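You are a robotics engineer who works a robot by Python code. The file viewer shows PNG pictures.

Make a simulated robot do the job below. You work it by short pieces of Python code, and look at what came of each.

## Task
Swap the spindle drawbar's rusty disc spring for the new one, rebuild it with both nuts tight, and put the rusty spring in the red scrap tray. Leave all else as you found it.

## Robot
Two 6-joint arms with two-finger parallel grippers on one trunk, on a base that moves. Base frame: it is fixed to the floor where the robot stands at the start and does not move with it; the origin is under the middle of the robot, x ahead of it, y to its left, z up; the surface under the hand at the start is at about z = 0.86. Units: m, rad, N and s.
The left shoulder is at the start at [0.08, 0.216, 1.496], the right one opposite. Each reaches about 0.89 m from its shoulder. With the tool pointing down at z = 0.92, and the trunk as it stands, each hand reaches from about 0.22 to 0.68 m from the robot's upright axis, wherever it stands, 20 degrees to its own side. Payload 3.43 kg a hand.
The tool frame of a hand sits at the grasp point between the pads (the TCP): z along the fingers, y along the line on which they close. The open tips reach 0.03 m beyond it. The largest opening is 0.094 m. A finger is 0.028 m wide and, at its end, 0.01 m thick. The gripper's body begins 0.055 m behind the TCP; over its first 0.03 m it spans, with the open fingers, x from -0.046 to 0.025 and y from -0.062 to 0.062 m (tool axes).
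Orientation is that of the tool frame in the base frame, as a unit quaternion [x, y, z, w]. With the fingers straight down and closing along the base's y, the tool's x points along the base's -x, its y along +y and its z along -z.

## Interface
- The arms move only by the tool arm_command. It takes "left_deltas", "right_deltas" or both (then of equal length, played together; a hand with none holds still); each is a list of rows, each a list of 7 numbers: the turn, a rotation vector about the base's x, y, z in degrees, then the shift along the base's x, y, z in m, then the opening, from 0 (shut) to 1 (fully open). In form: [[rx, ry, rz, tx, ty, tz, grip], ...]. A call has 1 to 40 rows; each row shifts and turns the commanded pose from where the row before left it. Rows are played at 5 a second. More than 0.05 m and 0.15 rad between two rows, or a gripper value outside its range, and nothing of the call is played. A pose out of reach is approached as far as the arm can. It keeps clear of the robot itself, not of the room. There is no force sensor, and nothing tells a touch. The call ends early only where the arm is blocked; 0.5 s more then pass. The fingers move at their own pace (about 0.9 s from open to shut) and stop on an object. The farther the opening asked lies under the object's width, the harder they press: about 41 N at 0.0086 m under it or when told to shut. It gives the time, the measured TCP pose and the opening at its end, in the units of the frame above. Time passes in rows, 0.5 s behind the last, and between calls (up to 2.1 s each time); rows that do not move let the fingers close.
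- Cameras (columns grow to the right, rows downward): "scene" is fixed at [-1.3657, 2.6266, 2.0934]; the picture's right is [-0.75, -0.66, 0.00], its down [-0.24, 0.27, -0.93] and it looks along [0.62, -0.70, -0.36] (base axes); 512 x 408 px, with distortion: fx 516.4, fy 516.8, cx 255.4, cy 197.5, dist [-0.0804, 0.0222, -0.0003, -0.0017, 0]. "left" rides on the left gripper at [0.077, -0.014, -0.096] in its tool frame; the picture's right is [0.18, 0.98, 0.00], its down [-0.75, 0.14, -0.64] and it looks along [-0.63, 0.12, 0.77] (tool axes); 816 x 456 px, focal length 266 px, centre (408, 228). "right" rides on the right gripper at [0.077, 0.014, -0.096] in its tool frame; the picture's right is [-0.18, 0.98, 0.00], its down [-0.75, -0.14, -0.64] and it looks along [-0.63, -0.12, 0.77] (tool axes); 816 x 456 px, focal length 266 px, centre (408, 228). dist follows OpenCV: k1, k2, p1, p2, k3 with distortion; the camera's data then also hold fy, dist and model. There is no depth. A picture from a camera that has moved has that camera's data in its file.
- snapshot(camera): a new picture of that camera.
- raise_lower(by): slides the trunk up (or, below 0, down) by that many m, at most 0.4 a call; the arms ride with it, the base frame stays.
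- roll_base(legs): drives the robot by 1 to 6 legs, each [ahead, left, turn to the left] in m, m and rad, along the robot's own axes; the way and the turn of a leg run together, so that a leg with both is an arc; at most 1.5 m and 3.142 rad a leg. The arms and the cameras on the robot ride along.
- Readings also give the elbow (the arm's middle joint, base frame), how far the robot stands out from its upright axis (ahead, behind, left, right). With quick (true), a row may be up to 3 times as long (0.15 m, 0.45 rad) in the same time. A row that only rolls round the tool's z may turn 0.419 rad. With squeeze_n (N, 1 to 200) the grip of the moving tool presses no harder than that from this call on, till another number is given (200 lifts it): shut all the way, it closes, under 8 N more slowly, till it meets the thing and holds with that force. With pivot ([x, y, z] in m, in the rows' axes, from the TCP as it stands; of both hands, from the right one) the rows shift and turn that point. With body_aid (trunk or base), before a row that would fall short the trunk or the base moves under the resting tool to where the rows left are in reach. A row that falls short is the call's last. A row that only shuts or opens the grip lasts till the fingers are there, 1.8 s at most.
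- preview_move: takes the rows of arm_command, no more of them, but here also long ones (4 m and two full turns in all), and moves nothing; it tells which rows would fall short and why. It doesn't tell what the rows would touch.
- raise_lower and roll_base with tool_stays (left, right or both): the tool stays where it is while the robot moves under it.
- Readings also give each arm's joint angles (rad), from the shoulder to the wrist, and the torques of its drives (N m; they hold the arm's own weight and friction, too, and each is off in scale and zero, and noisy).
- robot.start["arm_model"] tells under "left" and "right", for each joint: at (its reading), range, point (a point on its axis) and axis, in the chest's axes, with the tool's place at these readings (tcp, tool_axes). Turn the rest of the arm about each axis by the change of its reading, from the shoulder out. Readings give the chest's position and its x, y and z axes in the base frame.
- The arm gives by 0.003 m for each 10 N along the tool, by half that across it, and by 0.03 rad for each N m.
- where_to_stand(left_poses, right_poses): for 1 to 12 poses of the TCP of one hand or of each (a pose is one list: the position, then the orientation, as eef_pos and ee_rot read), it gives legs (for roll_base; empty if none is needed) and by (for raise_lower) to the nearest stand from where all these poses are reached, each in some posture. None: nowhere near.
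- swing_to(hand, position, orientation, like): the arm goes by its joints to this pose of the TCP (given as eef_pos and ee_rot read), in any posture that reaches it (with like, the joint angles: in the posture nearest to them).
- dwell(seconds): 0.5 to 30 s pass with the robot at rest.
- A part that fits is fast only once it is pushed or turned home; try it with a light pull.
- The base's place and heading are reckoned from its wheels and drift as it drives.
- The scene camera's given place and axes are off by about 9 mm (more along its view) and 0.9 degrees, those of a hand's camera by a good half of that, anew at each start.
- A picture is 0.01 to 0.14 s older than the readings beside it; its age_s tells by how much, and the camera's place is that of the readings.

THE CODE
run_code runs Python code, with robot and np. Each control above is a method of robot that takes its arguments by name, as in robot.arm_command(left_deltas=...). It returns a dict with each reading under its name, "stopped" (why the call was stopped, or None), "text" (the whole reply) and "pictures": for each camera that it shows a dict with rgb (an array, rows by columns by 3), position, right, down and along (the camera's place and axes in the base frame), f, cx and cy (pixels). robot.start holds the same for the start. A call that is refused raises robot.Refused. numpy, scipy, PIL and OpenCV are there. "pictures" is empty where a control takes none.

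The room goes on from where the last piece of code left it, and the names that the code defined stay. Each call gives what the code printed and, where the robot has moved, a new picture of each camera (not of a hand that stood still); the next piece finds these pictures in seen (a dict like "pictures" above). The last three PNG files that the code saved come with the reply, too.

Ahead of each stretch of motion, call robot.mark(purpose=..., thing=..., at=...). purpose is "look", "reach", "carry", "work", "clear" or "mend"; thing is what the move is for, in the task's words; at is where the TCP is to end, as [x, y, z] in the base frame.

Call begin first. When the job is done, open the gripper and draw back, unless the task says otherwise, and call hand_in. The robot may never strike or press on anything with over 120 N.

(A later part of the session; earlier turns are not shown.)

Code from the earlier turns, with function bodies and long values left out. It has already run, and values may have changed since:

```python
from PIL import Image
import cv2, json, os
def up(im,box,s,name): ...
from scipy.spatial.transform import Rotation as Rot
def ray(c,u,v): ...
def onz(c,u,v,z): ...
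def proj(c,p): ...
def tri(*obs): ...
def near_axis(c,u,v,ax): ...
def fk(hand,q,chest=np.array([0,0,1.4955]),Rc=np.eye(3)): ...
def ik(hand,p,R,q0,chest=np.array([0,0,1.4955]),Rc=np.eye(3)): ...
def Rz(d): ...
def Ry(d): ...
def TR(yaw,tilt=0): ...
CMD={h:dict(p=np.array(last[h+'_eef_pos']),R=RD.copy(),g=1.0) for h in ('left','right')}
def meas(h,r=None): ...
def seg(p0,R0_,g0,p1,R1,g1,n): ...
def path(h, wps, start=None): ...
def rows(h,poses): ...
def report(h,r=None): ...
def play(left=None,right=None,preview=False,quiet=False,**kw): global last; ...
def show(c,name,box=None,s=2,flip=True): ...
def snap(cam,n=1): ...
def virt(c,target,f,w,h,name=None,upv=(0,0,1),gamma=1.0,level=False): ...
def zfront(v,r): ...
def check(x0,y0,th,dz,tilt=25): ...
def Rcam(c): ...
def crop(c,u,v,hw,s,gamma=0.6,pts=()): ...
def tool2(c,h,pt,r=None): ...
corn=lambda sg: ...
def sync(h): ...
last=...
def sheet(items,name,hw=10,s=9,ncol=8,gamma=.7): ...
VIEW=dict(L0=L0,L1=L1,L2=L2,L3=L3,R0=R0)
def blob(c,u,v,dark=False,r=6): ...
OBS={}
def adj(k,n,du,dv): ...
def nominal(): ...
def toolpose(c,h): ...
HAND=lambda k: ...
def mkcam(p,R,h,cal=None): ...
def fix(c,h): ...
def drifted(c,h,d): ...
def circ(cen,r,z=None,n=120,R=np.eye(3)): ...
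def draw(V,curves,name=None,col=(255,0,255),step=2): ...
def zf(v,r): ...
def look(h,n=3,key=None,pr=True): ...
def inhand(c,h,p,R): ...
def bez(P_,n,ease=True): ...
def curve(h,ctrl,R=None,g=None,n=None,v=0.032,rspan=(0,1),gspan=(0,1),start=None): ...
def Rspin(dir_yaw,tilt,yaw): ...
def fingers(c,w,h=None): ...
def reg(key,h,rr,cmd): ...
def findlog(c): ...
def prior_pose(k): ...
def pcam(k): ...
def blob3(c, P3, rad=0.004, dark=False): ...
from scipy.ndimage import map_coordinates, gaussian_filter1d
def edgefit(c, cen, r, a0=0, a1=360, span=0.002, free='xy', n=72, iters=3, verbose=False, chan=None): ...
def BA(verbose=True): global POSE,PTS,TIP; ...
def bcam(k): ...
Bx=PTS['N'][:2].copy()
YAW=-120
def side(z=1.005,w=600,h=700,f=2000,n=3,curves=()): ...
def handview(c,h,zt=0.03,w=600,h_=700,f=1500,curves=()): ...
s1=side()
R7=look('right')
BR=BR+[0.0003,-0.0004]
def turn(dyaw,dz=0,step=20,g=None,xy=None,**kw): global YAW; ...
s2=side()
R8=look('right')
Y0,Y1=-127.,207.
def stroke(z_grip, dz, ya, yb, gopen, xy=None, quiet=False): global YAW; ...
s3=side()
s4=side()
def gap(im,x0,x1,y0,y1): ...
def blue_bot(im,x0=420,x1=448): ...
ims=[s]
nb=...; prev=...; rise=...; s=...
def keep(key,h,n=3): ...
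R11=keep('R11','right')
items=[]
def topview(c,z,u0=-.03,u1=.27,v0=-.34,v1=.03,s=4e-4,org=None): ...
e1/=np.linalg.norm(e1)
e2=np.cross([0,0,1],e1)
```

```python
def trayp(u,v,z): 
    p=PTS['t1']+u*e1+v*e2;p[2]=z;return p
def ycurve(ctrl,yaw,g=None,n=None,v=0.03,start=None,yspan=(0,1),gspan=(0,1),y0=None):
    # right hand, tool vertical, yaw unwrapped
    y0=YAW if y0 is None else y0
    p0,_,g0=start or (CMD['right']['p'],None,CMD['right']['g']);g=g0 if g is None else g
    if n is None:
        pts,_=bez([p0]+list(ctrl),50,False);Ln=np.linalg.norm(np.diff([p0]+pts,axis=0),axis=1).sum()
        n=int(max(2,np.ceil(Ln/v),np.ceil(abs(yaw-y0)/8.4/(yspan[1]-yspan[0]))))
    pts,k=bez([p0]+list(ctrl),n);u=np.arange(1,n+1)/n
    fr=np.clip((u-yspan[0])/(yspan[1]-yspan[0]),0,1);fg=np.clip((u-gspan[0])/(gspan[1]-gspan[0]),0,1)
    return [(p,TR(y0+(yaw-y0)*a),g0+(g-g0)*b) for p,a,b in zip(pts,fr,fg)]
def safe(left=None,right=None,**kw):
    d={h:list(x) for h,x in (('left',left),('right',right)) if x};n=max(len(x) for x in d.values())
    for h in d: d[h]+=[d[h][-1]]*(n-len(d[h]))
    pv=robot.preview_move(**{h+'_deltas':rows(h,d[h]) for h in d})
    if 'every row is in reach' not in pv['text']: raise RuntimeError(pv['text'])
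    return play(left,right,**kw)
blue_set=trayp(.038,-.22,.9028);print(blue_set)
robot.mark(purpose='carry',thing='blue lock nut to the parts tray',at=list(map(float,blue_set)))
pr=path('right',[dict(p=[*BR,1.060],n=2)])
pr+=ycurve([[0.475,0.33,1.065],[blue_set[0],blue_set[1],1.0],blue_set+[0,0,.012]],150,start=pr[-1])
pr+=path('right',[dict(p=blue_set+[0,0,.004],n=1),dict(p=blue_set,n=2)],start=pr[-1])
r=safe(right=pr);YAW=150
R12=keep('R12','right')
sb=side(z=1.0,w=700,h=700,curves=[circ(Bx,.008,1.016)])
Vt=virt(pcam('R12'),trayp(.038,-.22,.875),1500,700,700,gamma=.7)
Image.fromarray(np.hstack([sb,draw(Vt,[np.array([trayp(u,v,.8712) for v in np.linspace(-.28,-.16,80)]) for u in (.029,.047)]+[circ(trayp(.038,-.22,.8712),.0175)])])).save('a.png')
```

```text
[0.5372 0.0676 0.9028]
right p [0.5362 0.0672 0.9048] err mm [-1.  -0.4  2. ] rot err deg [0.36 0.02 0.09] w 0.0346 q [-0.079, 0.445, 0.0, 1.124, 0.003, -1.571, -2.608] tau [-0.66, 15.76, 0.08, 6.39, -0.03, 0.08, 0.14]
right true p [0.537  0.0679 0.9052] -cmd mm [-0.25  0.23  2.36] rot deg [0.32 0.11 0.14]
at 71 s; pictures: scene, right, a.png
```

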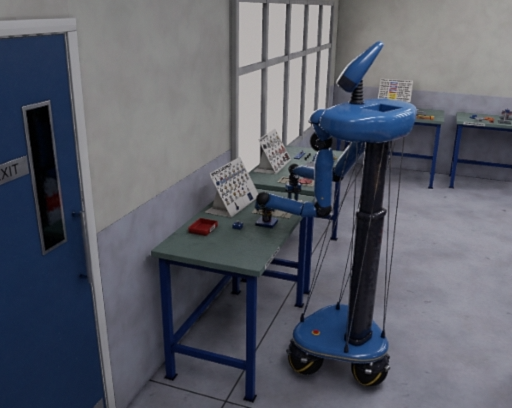

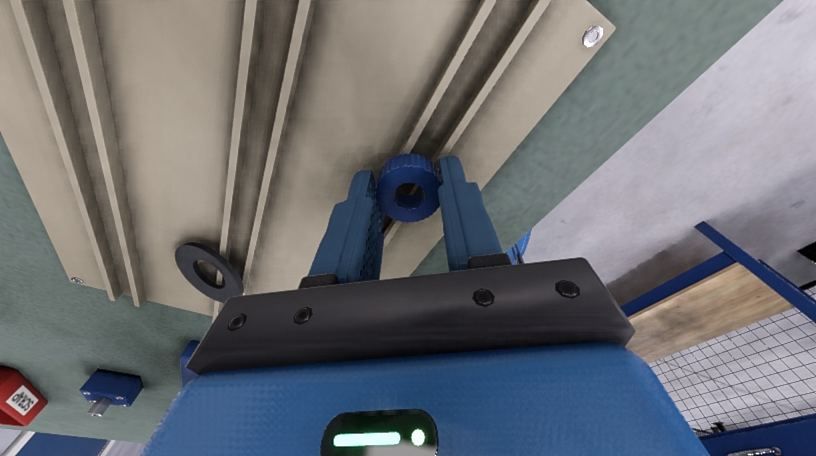

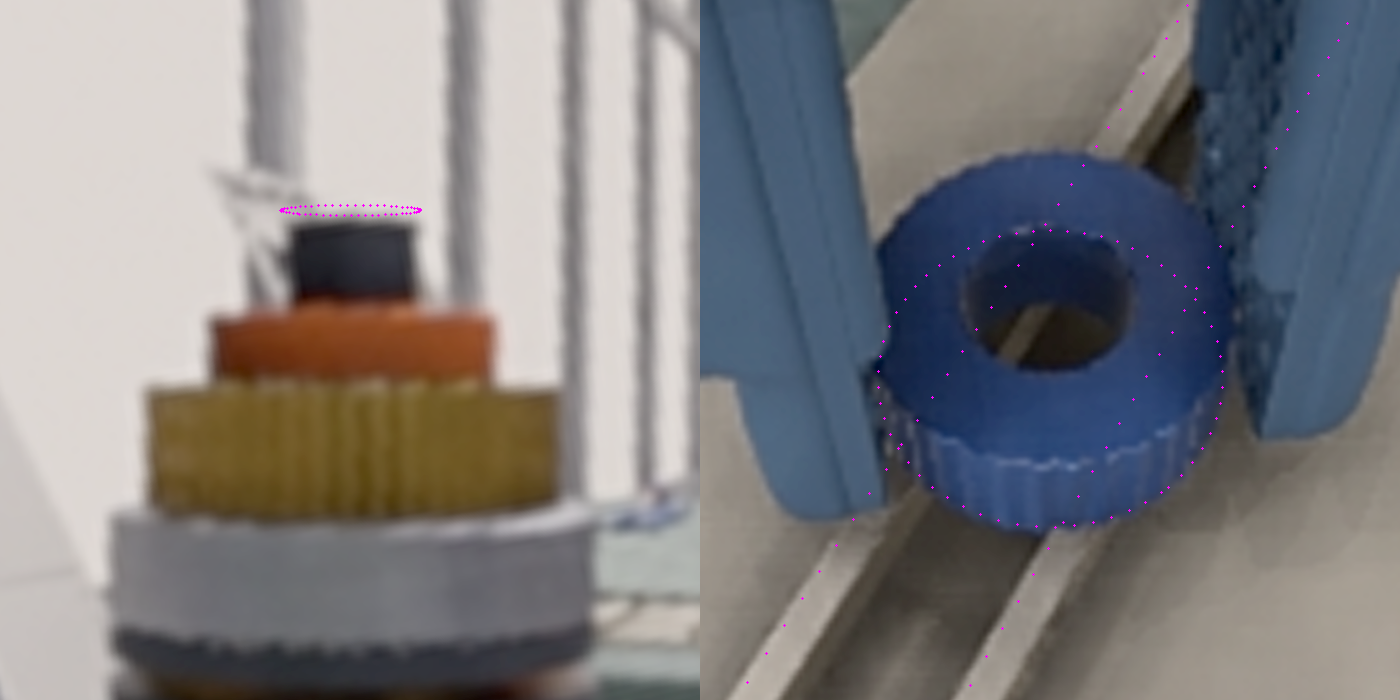

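```python
robot.mark(purpose='clear',thing='blue lock nut',at=list(map(float,blue_set+[0,0,.03])))
blue_set=blue_set+[0,0,.0017]
r=play(right=[(blue_set,TR(150),0),(blue_set,TR(150),0.5)])
Rb_free=keep('R13','right')
robot.mark(purpose='reach',thing='orange ring',at=[float(BR[0]),float(BR[1]),1.0295])
pr=path('right',[dict(p=blue_set+[0,0,.02],n=1)])
pr+=ycurve([[blue_set[0],blue_set[1],1.0],[0.475,0.33,1.075],[*BR,1.056]],55,start=pr[-1])
pr+=path('right',[dict(p=[*BR,1.036],n=1),dict(p=[*BR,1.0295],n=2)],start=pr[-1])
r=safe(right=pr);YAW=55
R14=keep('R14','right')
Image.fromarray(np.hstack([side(z=1.0,w=500),handview(R14,'right',w=500),handview(Rb_free,'right',w=500)])).save('a.png')
```

```text
right p [0.5358 0.0659 0.9053] err mm [-1.4 -1.7  0.8] rot err deg [0.36 0.02 0.09] w 0.0469 q [-0.08, 0.445, 0.0, 1.127, 0.003, -1.574, -2.608] tau [-0.45, 15.74, -0.06, 6.9, -0.05, -0.09, 0.12]
right true p [0.5371 0.0663 0.9048] -cmd mm [-0.11 -1.3   0.29] rot deg [0.28 0.16 0.12]
right p [0.4616 0.4171 1.0293] err mm [-2.4 -0.1 -0.2] rot err deg [ 0.05 -0.1   0.18] w 0.0469 q [-0.756, 0.635, 0.0, 1.199, -0.002, -1.831, -0.271] tau [-0.89, 18.79, 0.08, 6.61, -0.03, -0.14, 0.19]
right true p [0.4636 0.4176 1.0306] -cmd mm [-0.47  0.32  1.08] rot deg [-0.04 -0.15 -0.04]
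at 76 s; pictures: scene, right, a.png
```

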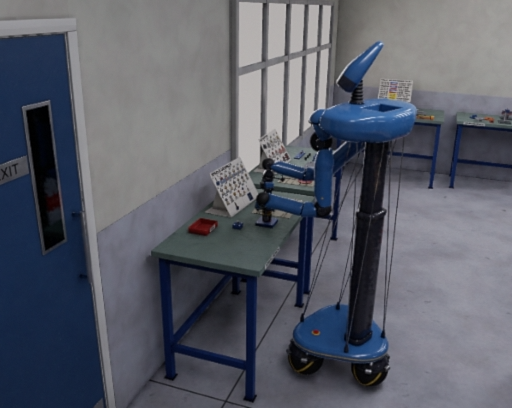

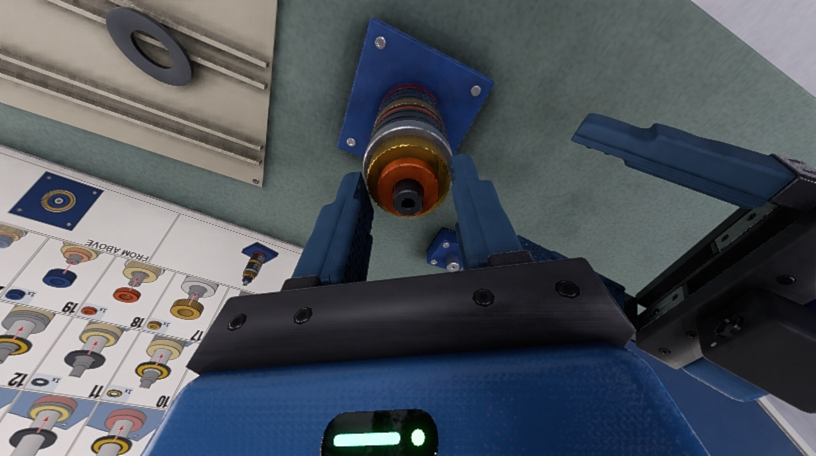

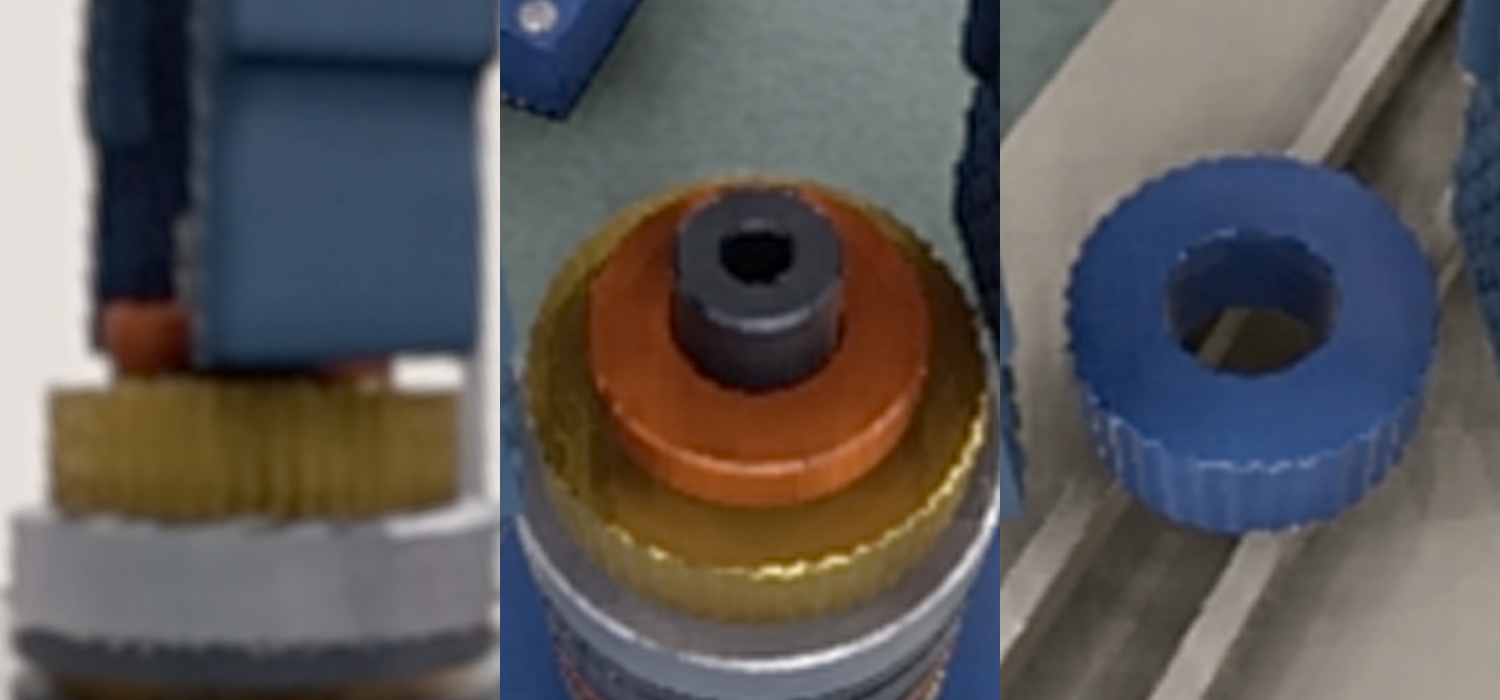

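```python
r=play(right=[(CMD['right']['p'],TR(YAW),0)],squeeze_n=25)
R15=keep('R15','right');orange_ref=dict(p=CMD['right']['p'].copy(),yaw=YAW,img=R15)
orange_set=trayp(.038,-.15,.9045)
robot.mark(purpose='carry',thing='orange ring to the parts tray',at=list(map(float,orange_set)))
pr=path('right',[dict(p=[*BR,1.036],n=1),dict(p=[*BR,1.056],n=2)])
pr+=ycurve([[0.472,0.34,1.062],[orange_set[0],orange_set[1],1.0],orange_set+[0,0,.012]],-30,start=pr[-1])
pr+=path('right',[dict(p=orange_set+[0,0,.004],n=1),dict(p=orange_set,n=2)],start=pr[-1])
r=safe(right=pr);YAW=-30
R16=keep('R16','right')
Image.fromarray(np.hstack([side(z=1.0,w=500),handview(R15,'right',w=500),handview(R16,'right',w=500)])).save('a.png')
```

```text
right p [0.4621 0.4169 1.0296] err mm [-1.9 -0.3  0.1] rot err deg [ 0.   -0.26  0.03] w 0.0329 q [-0.757, 0.635, 0.0, 1.199, -0.003, -1.831, -0.271] tau [-2.5, 17.78, 0.02, 6.42, 0.39, 0.02, 0.16]
right true p [0.4641 0.4173 1.0308] -cmd mm [0.06 0.1  1.28] rot deg [-0.09 -0.2  -0.08]
right p [0.5098 0.1322 0.9054] err mm [-1.9 -0.6  0.9] rot err deg [-0.19  0.17  0.2 ] w 0.0328 q [-0.22, 0.377, 0.0, 1.232, -0.003, -1.613, 0.674] tau [-0.42, 15.26, 0.26, 6.53, 0.01, -0.05, 0.07]
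right true p [0.5113 0.1324 0.9046] -cmd mm [-0.35 -0.41  0.08] rot deg [-0.36  0.2   0.27]
at 81 s; pictures: scene, right, a.png
```

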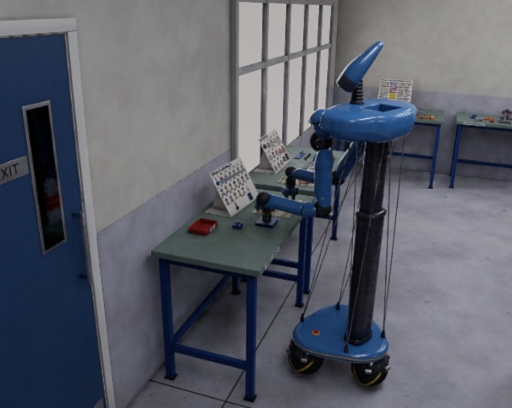

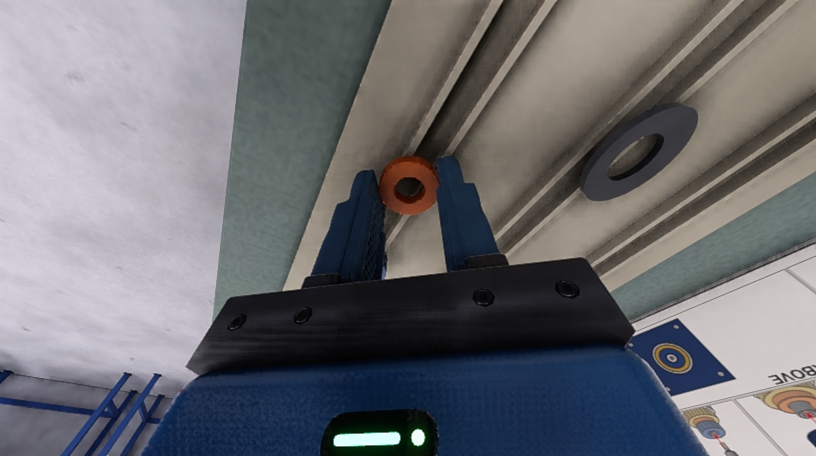

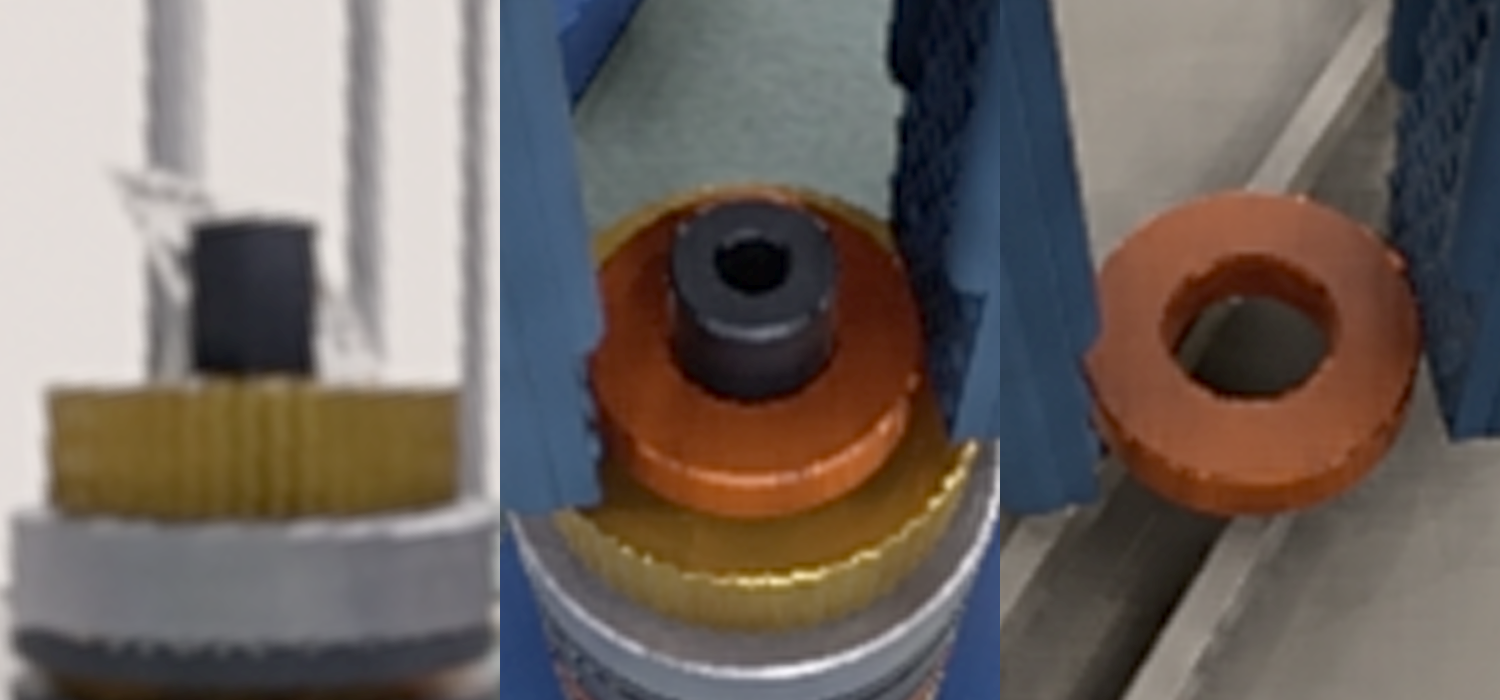

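```python
robot.mark(purpose='clear',thing='orange ring',at=list(map(float,orange_set+[0,0,.03])))
r=play(right=[(orange_set,TR(-30),0.5)])
Ro_free=keep('R17','right')
robot.mark(purpose='reach',thing='gold nut',at=[float(BR[0]),float(BR[1]),1.0152])
pr=path('right',[dict(p=orange_set+[0,0,.02],n=1)])
pr+=ycurve([[orange_set[0],orange_set[1],1.0],[0.472,0.34,1.075],[*BR,1.056]],Y0,g=0.64,start=pr[-1])
pr+=path('right',[dict(p=[*BR,1.024],n=2),dict(p=[*BR,1.0152],n=2)],start=pr[-1])
r=safe(right=pr);YAW=Y0
R18=keep('R18','right');g0s=side(z=1.0)
Image.fromarray(np.hstack([g0s,handview(R18,'right',f=1300),handview(Ro_free,'right',w=400)])).save('a.png')
```

```text
right p [0.5101 0.1322 0.9052] err mm [-1.6 -0.6  0.7] rot err deg [-0.19  0.17  0.2 ] w 0.0469 q [-0.218, 0.379, 0.0, 1.23, -0.003, -1.611, 0.672] tau [-0.53, 15.07, 0.14, 7.04, 0.02, -0.19, 0.1]
right true p [0.5116 0.1324 0.9044] -cmd mm [-0.04 -0.41 -0.12] rot deg [-0.35  0.19  0.27]
right p [0.4632 0.417  1.0136] err mm [-0.8 -0.2 -1.6] rot err deg [-0.26  0.26 -0.02] w 0.0598 q [-0.756, 0.634, 0.0, 1.155, -0.002, -1.794, 2.904] tau [-0.49, 18.83, 0.1, 6.68, -0.03, -0.04, 0.13]
right true p [0.4634 0.4154 1.0158] -cmd mm [-0.62 -1.8   0.58] rot deg [-0.23  0.19  0.07]
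at 86 s; pictures: scene, right, a.png
```

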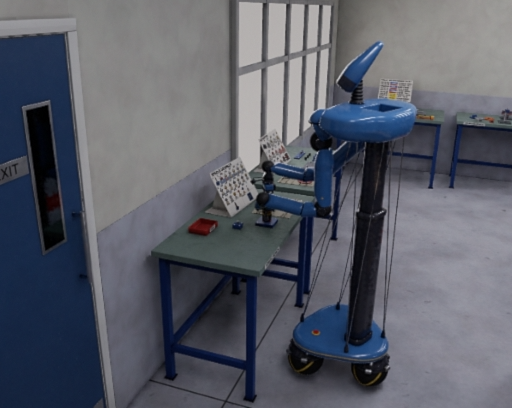

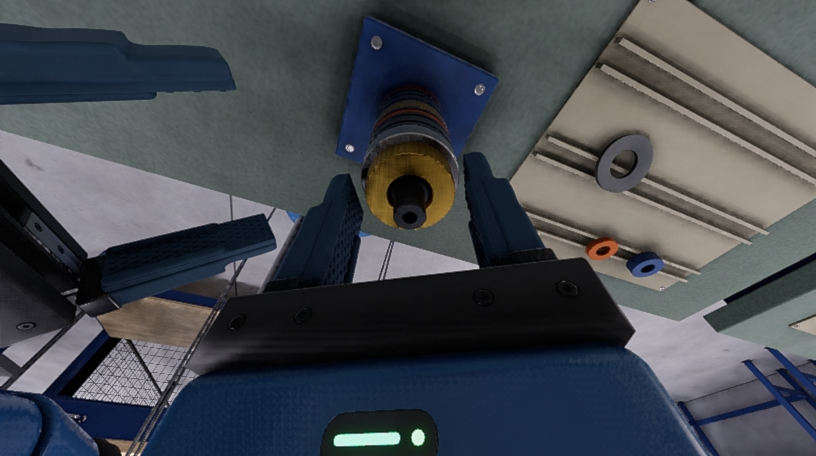

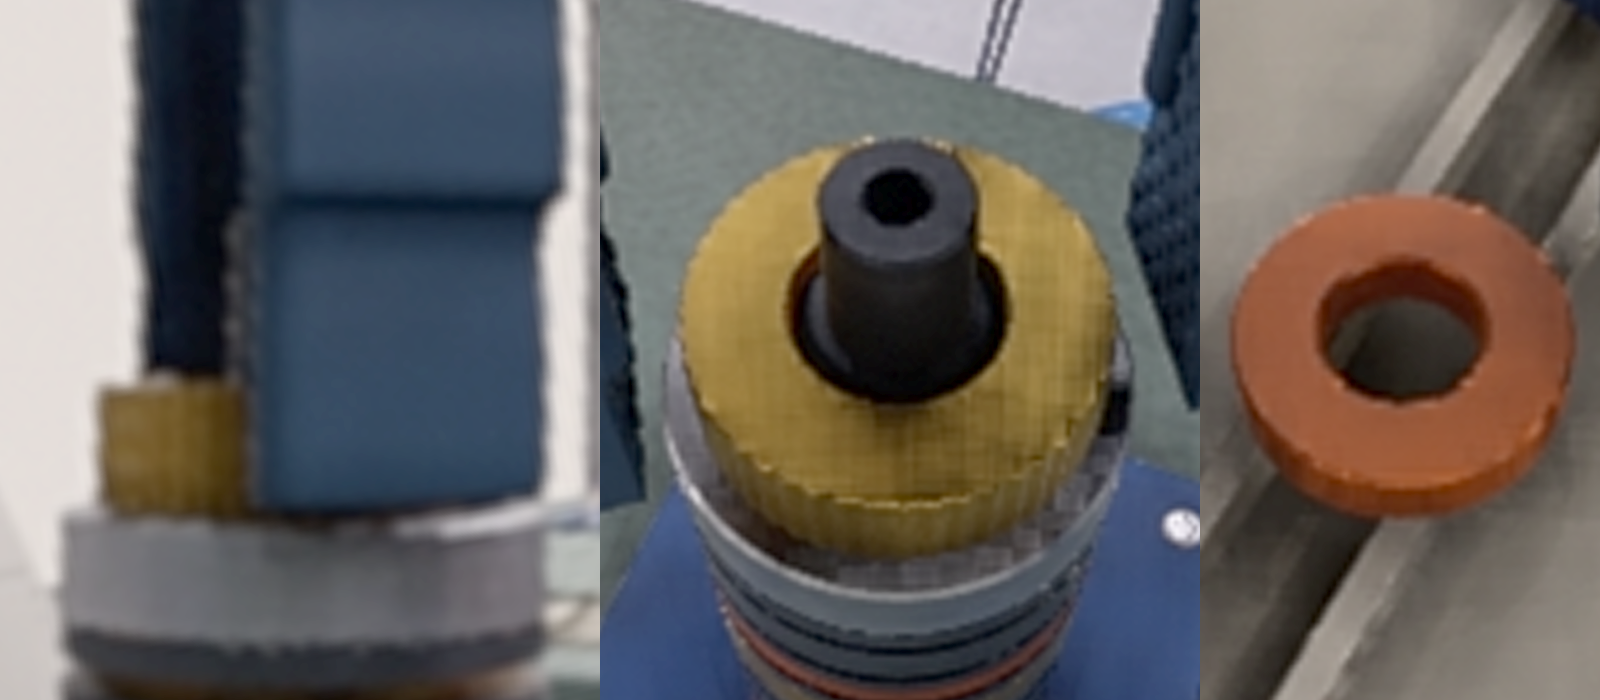

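```python
robot.mark(purpose='work',thing='unscrew the gold nut',at=[float(BR[0]),float(BR[1]),1.025])
r=play(right=[(CMD['right']['p']+[0,0,.0004],TR(YAW),0)],squeeze_n=200)
R19=look('right')
r=turn(Y1-Y0,0.003,step=23.9);ng=334/360
g1s=side(z=1.0);R20=look('right')
def gold_top(im,x0=470,x1=500):
    a=im[:520,x0:x1].astype(float).mean(1);pr_=a[:,0]-a[:,2];j=np.argmax(gaussian_filter1d(pr_,15));m=np.median(pr_[j-15:j+15])
    k=j-np.argmax(pr_[:j][::-1]<m/2);return (388-k)*0.113
print(gold_top(g0s,105,135),gold_top(g1s))
Image.fromarray(np.hstack([g1s,handview(R19,'right',f=1300,w=500),handview(R20,'right',f=1300,w=500)])).save('a.png')
```

```text
right p [0.4631 0.4153 1.0151] err mm [-0.9 -1.9 -0.5] rot err deg [-0.26  0.26 -0.02] w 0.0471 q [-0.756, 0.635, 0.0, 1.154, -0.002, -1.794, 2.904] tau [-0.31, 17.65, 0.15, 5.84, 0.01, 0.13, 0.09]
right true p [0.4659 0.4159 1.0156] -cmd mm [ 1.86 -1.37  0.02] rot deg [-0.21  0.16 -0.02]
right p [0.4627 0.4167 1.0158] err mm [-1.3 -0.5 -2.8] rot err deg [-0.05  0.22  0.29] w 0.0471 q [-0.756, 0.635, 0.0, 1.161, 0.0, -1.799, -2.93] tau [-0.61, 19.36, 0.19, 7.7, -0.03, -0.08, 0.11]
right true p [0.4646 0.4152 1.0173] -cmd mm [ 0.56 -2.07 -1.34] rot deg [-0.13  0.26  0.35]
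-0.339 0.904
at 91 s; pictures: scene, right, a.png
```

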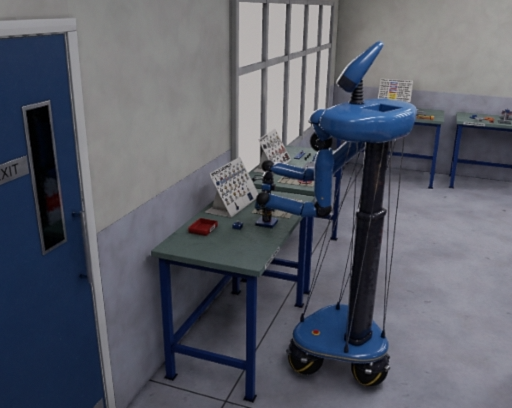

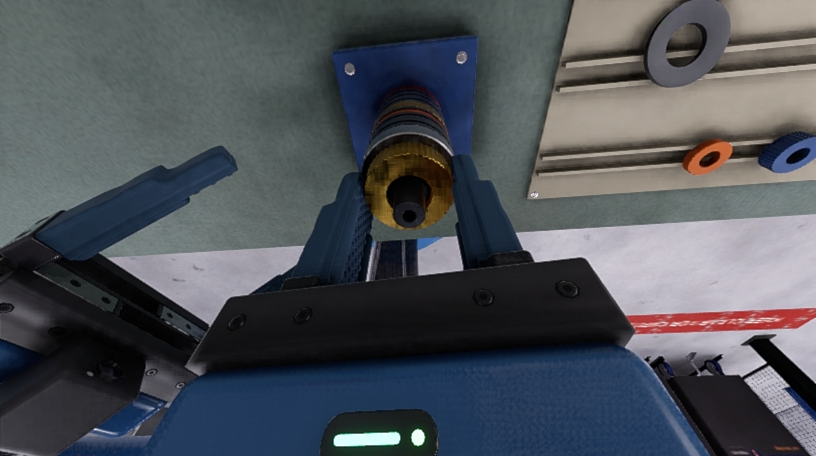

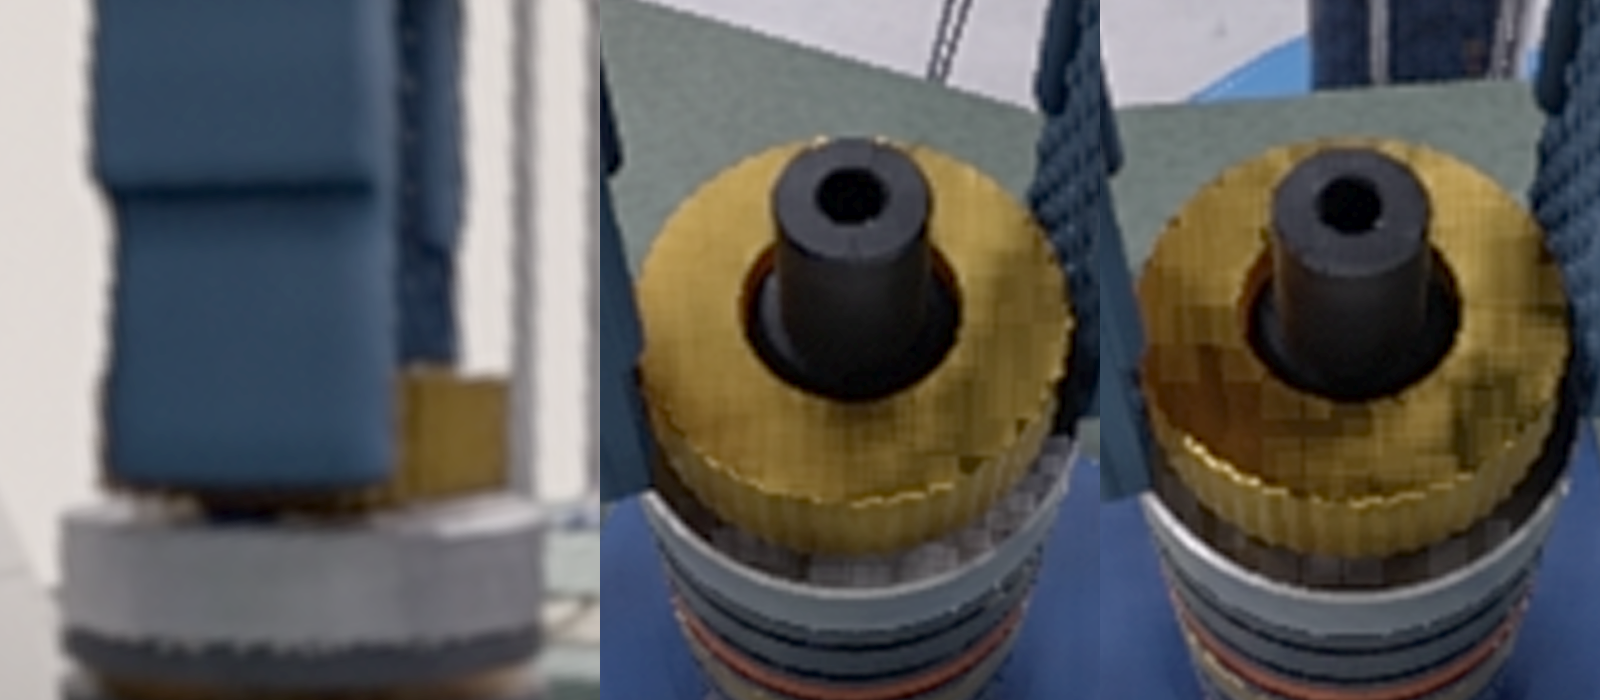

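```python
prev=gold_top(g1s);ims=[g1s]
for i in range(4):
    r=stroke(1.0156+ng*1.5/1e3,0.0042 if i>0 else 0.003,Y0,Y1,0.63);ng+=334/360
    s=side(z=1.0);ims.append(s);g_=gold_top(s);print('turns',ng,'edge',g_)
    d=g_-prev;prev=g_
    if d>2.2 or d<0.7 or r['stopped']: break
Image.fromarray(np.hstack([x[:,230:560] for x in ims])).save('a.png')
```

```text
right p [0.4626 0.4165 1.0162] err mm [-1.4 -0.7 -3.8] rot err deg [0.2  0.16 0.29] w 0.0471 q [-0.754, 0.63, 0.0, 1.171, 0.003, -1.801, -2.93] tau [-0.15, 20.0, 0.14, 7.92, -0.21, -0.51, 0.08]
turns 1.8555555555555556 edge 2.712
right p [0.4626 0.4161 1.0199] err mm [-1.4 -1.1 -2.7] rot err deg [-0.14  0.08  0.18] w 0.0468 q [-0.756, 0.632, 0.0, 1.173, -0.002, -1.806, -2.927] tau [0.03, 22.6, -0.04, 9.35, -0.08, -0.01, 0.08]
turns 2.783333333333333 edge 4.0680000000000005
right p [0.464  0.4174 1.0207] err mm [-0.   0.2 -3.3] rot err deg [-0.05  0.22  0.07] w 0.0472 q [-0.754, 0.632, 0.0, 1.175, 0.002, -1.808, -2.925] tau [-0.1, 21.68, -0.15, 9.17, -0.13, -0.35, 0.12]
turns 3.7111111111111112 edge 5.65
right p [0.4637 0.4165 1.0234] err mm [-0.3 -0.7 -2. ] rot err deg [0.08 0.14 0.29] w 0.0473 q [-0.754, 0.634, 0.0, 1.185, 0.002, -1.815, -2.929] tau [-0.05, 19.84, -0.06, 7.8, -0.05, 0.13, 0.11]
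turns 4.638888888888889 edge 8.475
at 122 s; pictures: scene, right, a.png
```

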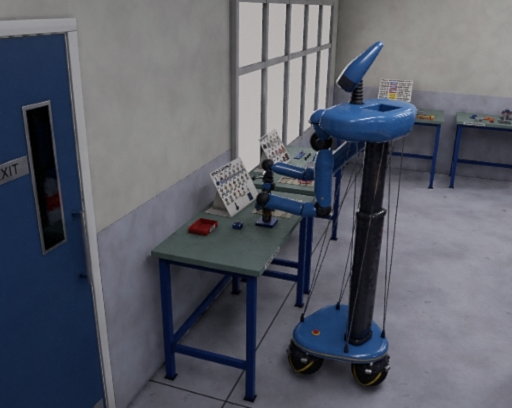

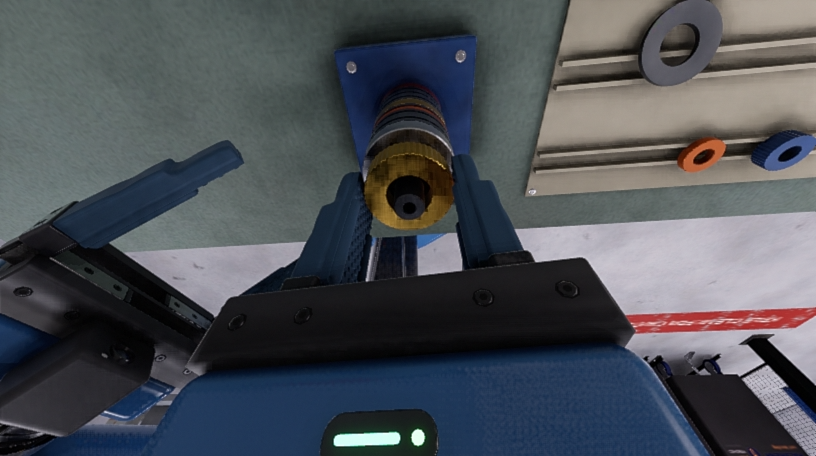

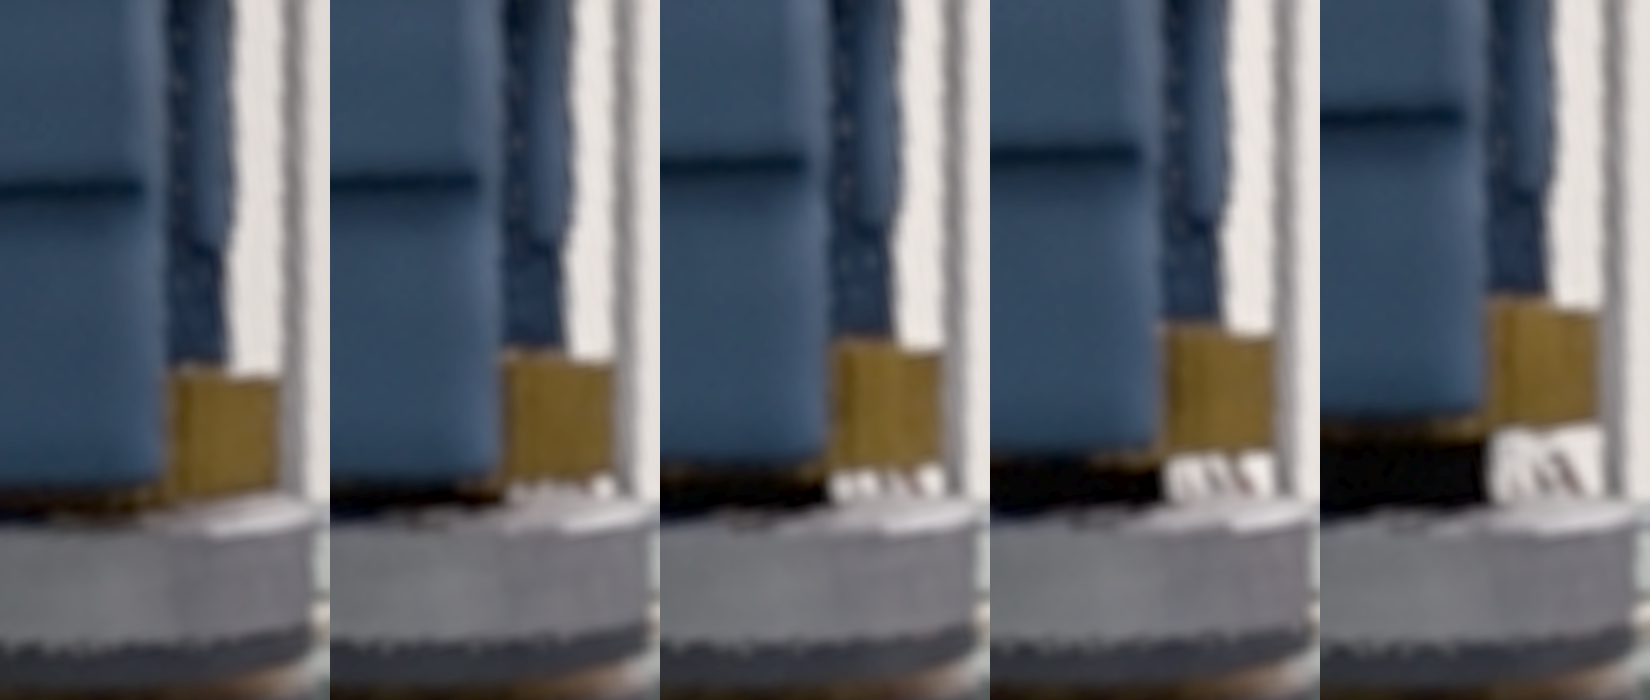

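```python
R21=keep('R21','right');gold_ref=dict(p=CMD['right']['p'].copy(),yaw=YAW,img=R21,side=s,edge=g_)
gold_set=trayp(.038,-.08,.9045)
robot.mark(purpose='carry',thing='gold nut to the parts tray',at=list(map(float,gold_set)))
r=play(right=path('right',[dict(p=CMD['right']['p']+[0,0,.005],n=1)]))
s=side(z=1.0);print(gold_top(s),CMD['right']['p'])
R22=look('right')
Image.fromarray(np.hstack([s,handview(R21,'right',f=1300,w=500),handview(R22,'right',f=1300,w=500)])).save('a.png')
```

```text
right true p [0.4648 0.4169 1.0237] -cmd mm [ 0.75 -0.35 -1.7 ] rot deg [ 0.23 -0.01  0.19]
right p [0.4627 0.4167 1.0285] err mm [-1.3 -0.5 -1.9] rot err deg [0.11 0.03 0.29] w 0.0473 q [-0.754, 0.634, 0.0, 1.199, 0.002, -1.831, -2.925] tau [-0.48, 18.82, -0.21, 7.49, 0.06, -0.14, 0.09]
13.334 [0.464  0.4172 1.0304]
right true p [0.4645 0.4173 1.029 ] -cmd mm [ 0.45  0.1  -1.33] rot deg [ 0.23 -0.03  0.07]
at 123 s; pictures: scene, right, a.png
```

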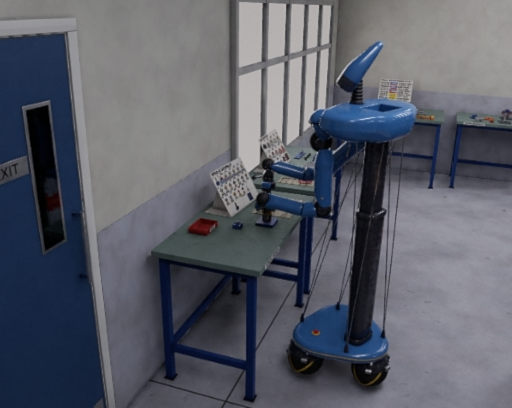

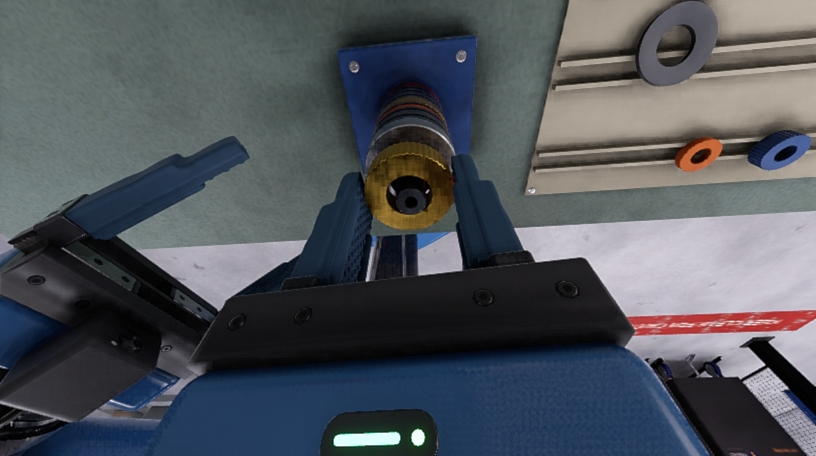

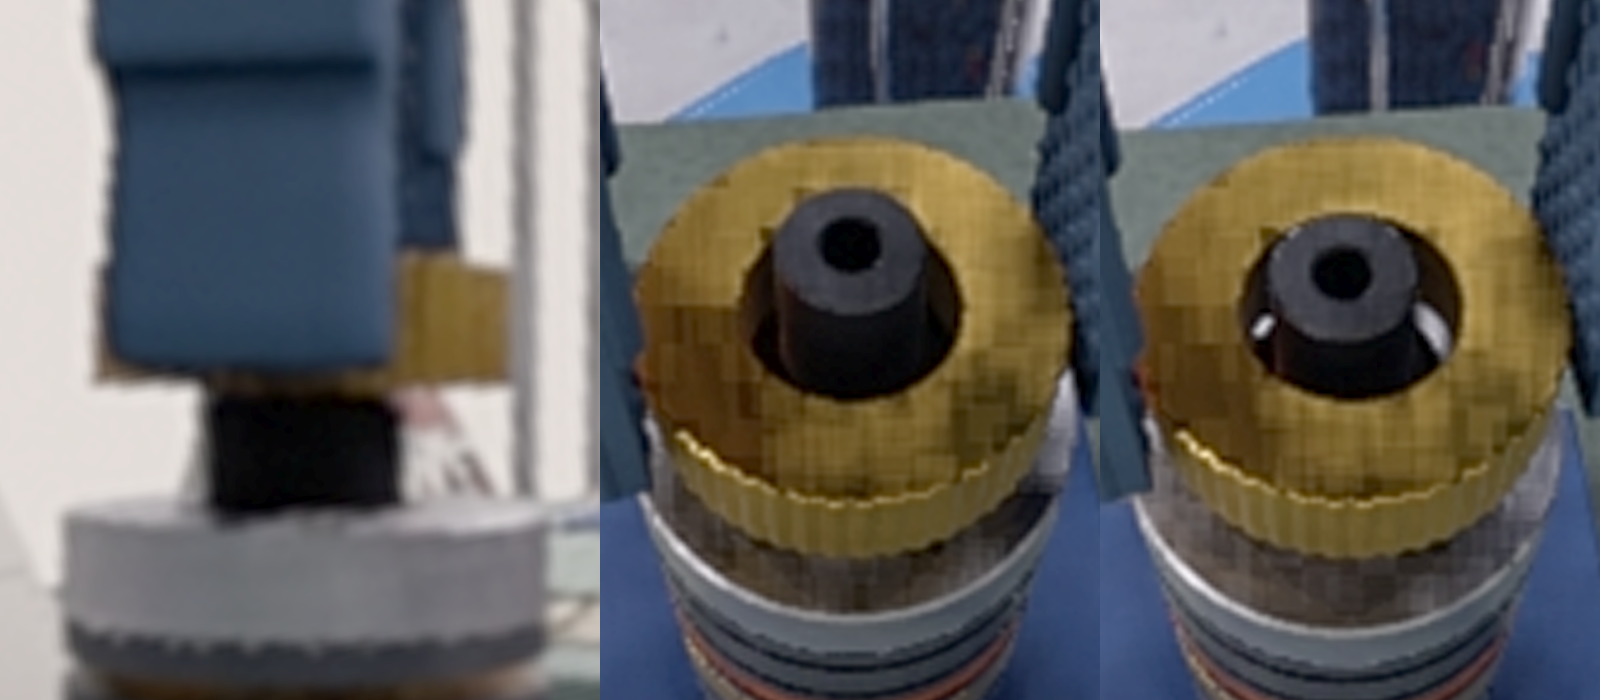

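```python
gold_set=trayp(.038,-.08,.9048)
pr=path('right',[dict(p=[*BR,1.058],n=2)])
pr+=ycurve([[0.468,0.35,1.064],[gold_set[0],gold_set[1],1.0],gold_set+[0,0,.012]],150,start=pr[-1])
pr+=path('right',[dict(p=gold_set+[0,0,.004],n=1),dict(p=gold_set,n=2)],start=pr[-1])
r=safe(right=pr);YAW=150
R23=keep('R23','right')
Image.fromarray(np.hstack([side(z=0.98,w=700,h=900),handview(R23,'right',f=1300,w=700,h_=900)])).save('a.png')
```

```text
right p [0.4828 0.1976 0.9049] err mm [-3.3 -0.4  0.1] rot err deg [-0.19  0.17  0.2 ] w 0.0473 q [-0.361, 0.344, 0.0, 1.281, -0.003, -1.627, -2.327] tau [-0.6, 15.43, 0.27, 7.62, -0.05, -0.19, 0.04]
right true p [0.4859 0.1974 0.9041] -cmd mm [-0.22 -0.54 -0.74] rot deg [-0.2   0.06  0.12]
at 126 s; pictures: scene, right, a.png
```

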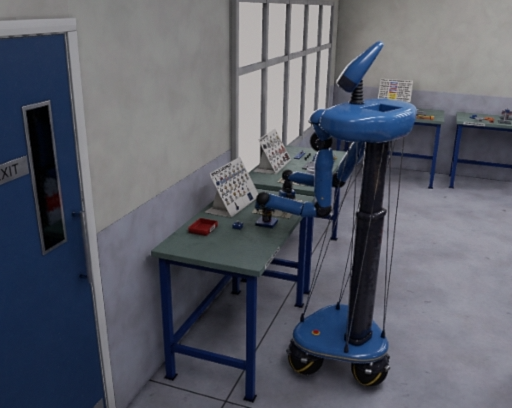

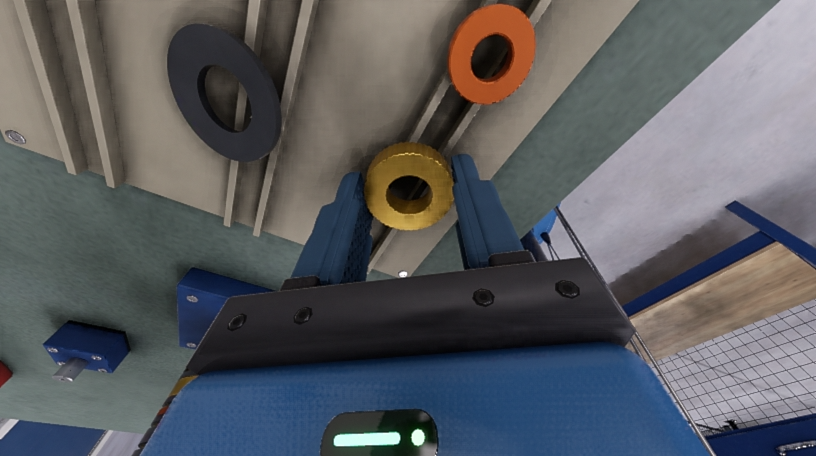

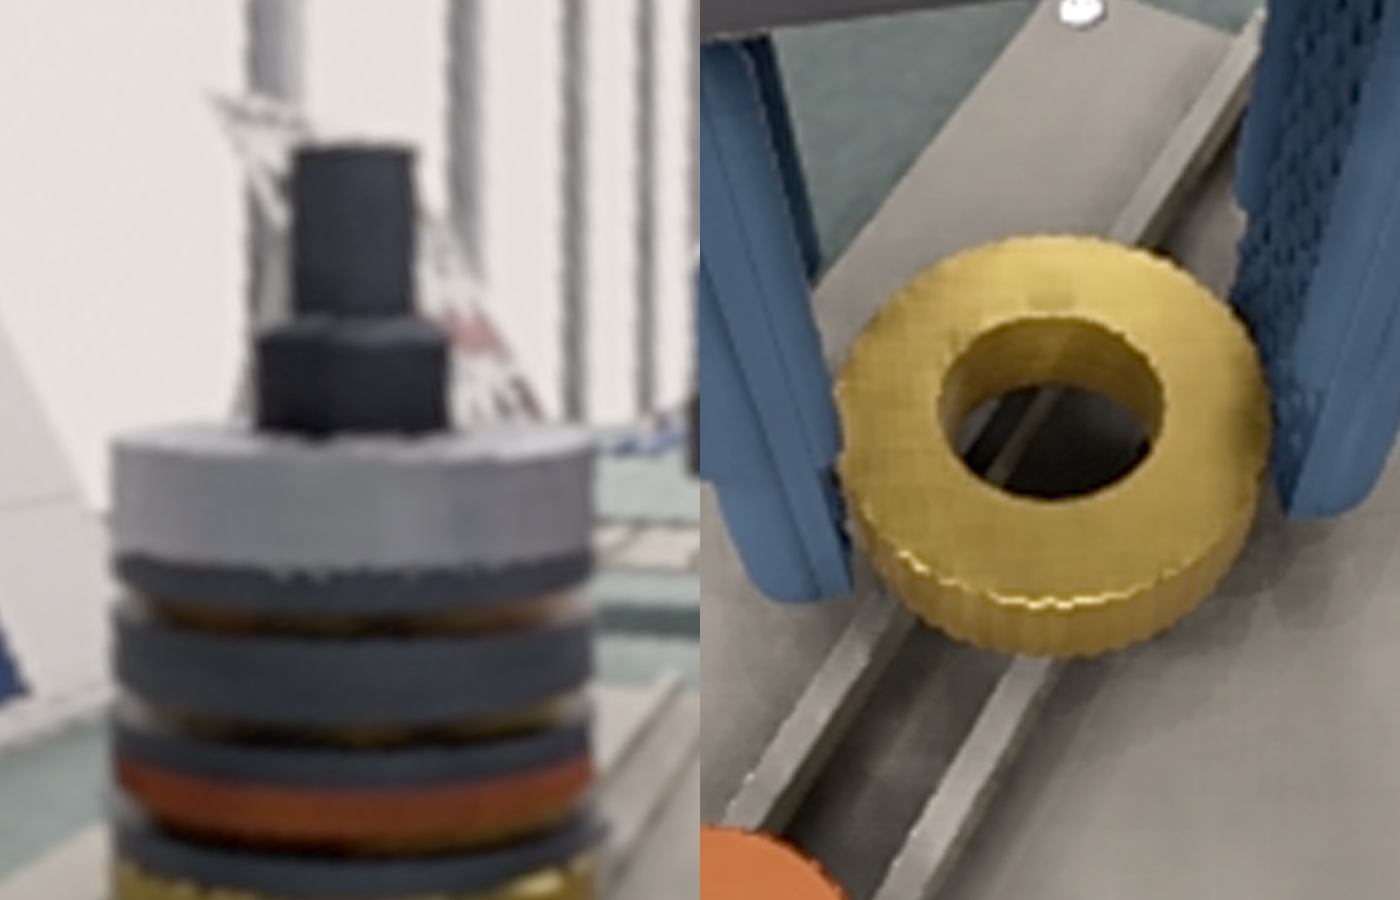

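```python
robot.mark(purpose='clear',thing='gold nut',at=list(map(float,gold_set+[0,0,.03])))
r=play(right=[(gold_set,TR(150),0.65)])
Rg_free=keep('R24','right')
robot.mark(purpose='reach',thing='silver ring and the four good disc springs',at=[float(BR[0]),float(BR[1]),0.9795])
pr=path('right',[dict(p=gold_set+[0,0,.022],n=1)])
pr+=ycurve([[gold_set[0],gold_set[1],1.0],[0.468,0.35,1.075],[*BR,1.056]],125,g=0.72,start=pr[-1])
pr+=path('right',[dict(p=[*BR,0.992],n=3),dict(p=[*BR,0.9805],n=2)],start=pr[-1])
r=safe(right=pr);YAW=125
R25=keep('R25','right');p0s=side(z=0.965,w=900,h=800,n=6)
Image.fromarray(np.hstack([p0s,handview(R25,'right',f=1100,zt=.012,w=700,h_=800)])).save('a.png')
Image.fromarray(np.hstack([handview(R23,'right',f=1300),handview(Rg_free,'right',f=1300)])).save('b.png')
```

```text
right p [0.4833 0.1977 0.9047] err mm [-2.8 -0.3 -0.1] rot err deg [-0.19  0.17  0.2 ] w 0.0613 q [-0.361, 0.346, 0.0, 1.279, -0.002, -1.625, -2.327] tau [-0.73, 14.35, -0.05, 6.95, -0.1, -0.12, 0.15]
right true p [0.4863 0.1976 0.9039] -cmd mm [ 0.16 -0.42 -0.92] rot deg [-0.18  0.07  0.12]
right p [0.4627 0.4163 0.9796] err mm [-1.3 -0.9 -0.9] rot err deg [ 0.2  -0.11  0.23] w 0.0672 q [-0.754, 0.62, 0.0, 1.068, 0.002, -1.684, -1.497] tau [-0.73, 18.75, -0.22, 6.95, -0.04, -0.11, 0.13]
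right true p [0.4645 0.4147 0.9794] -cmd mm [ 0.5  -2.57 -1.08] rot deg [ 0.24 -0.09  0.24]
at 131 s; pictures: scene, right, a.png, b.png
```

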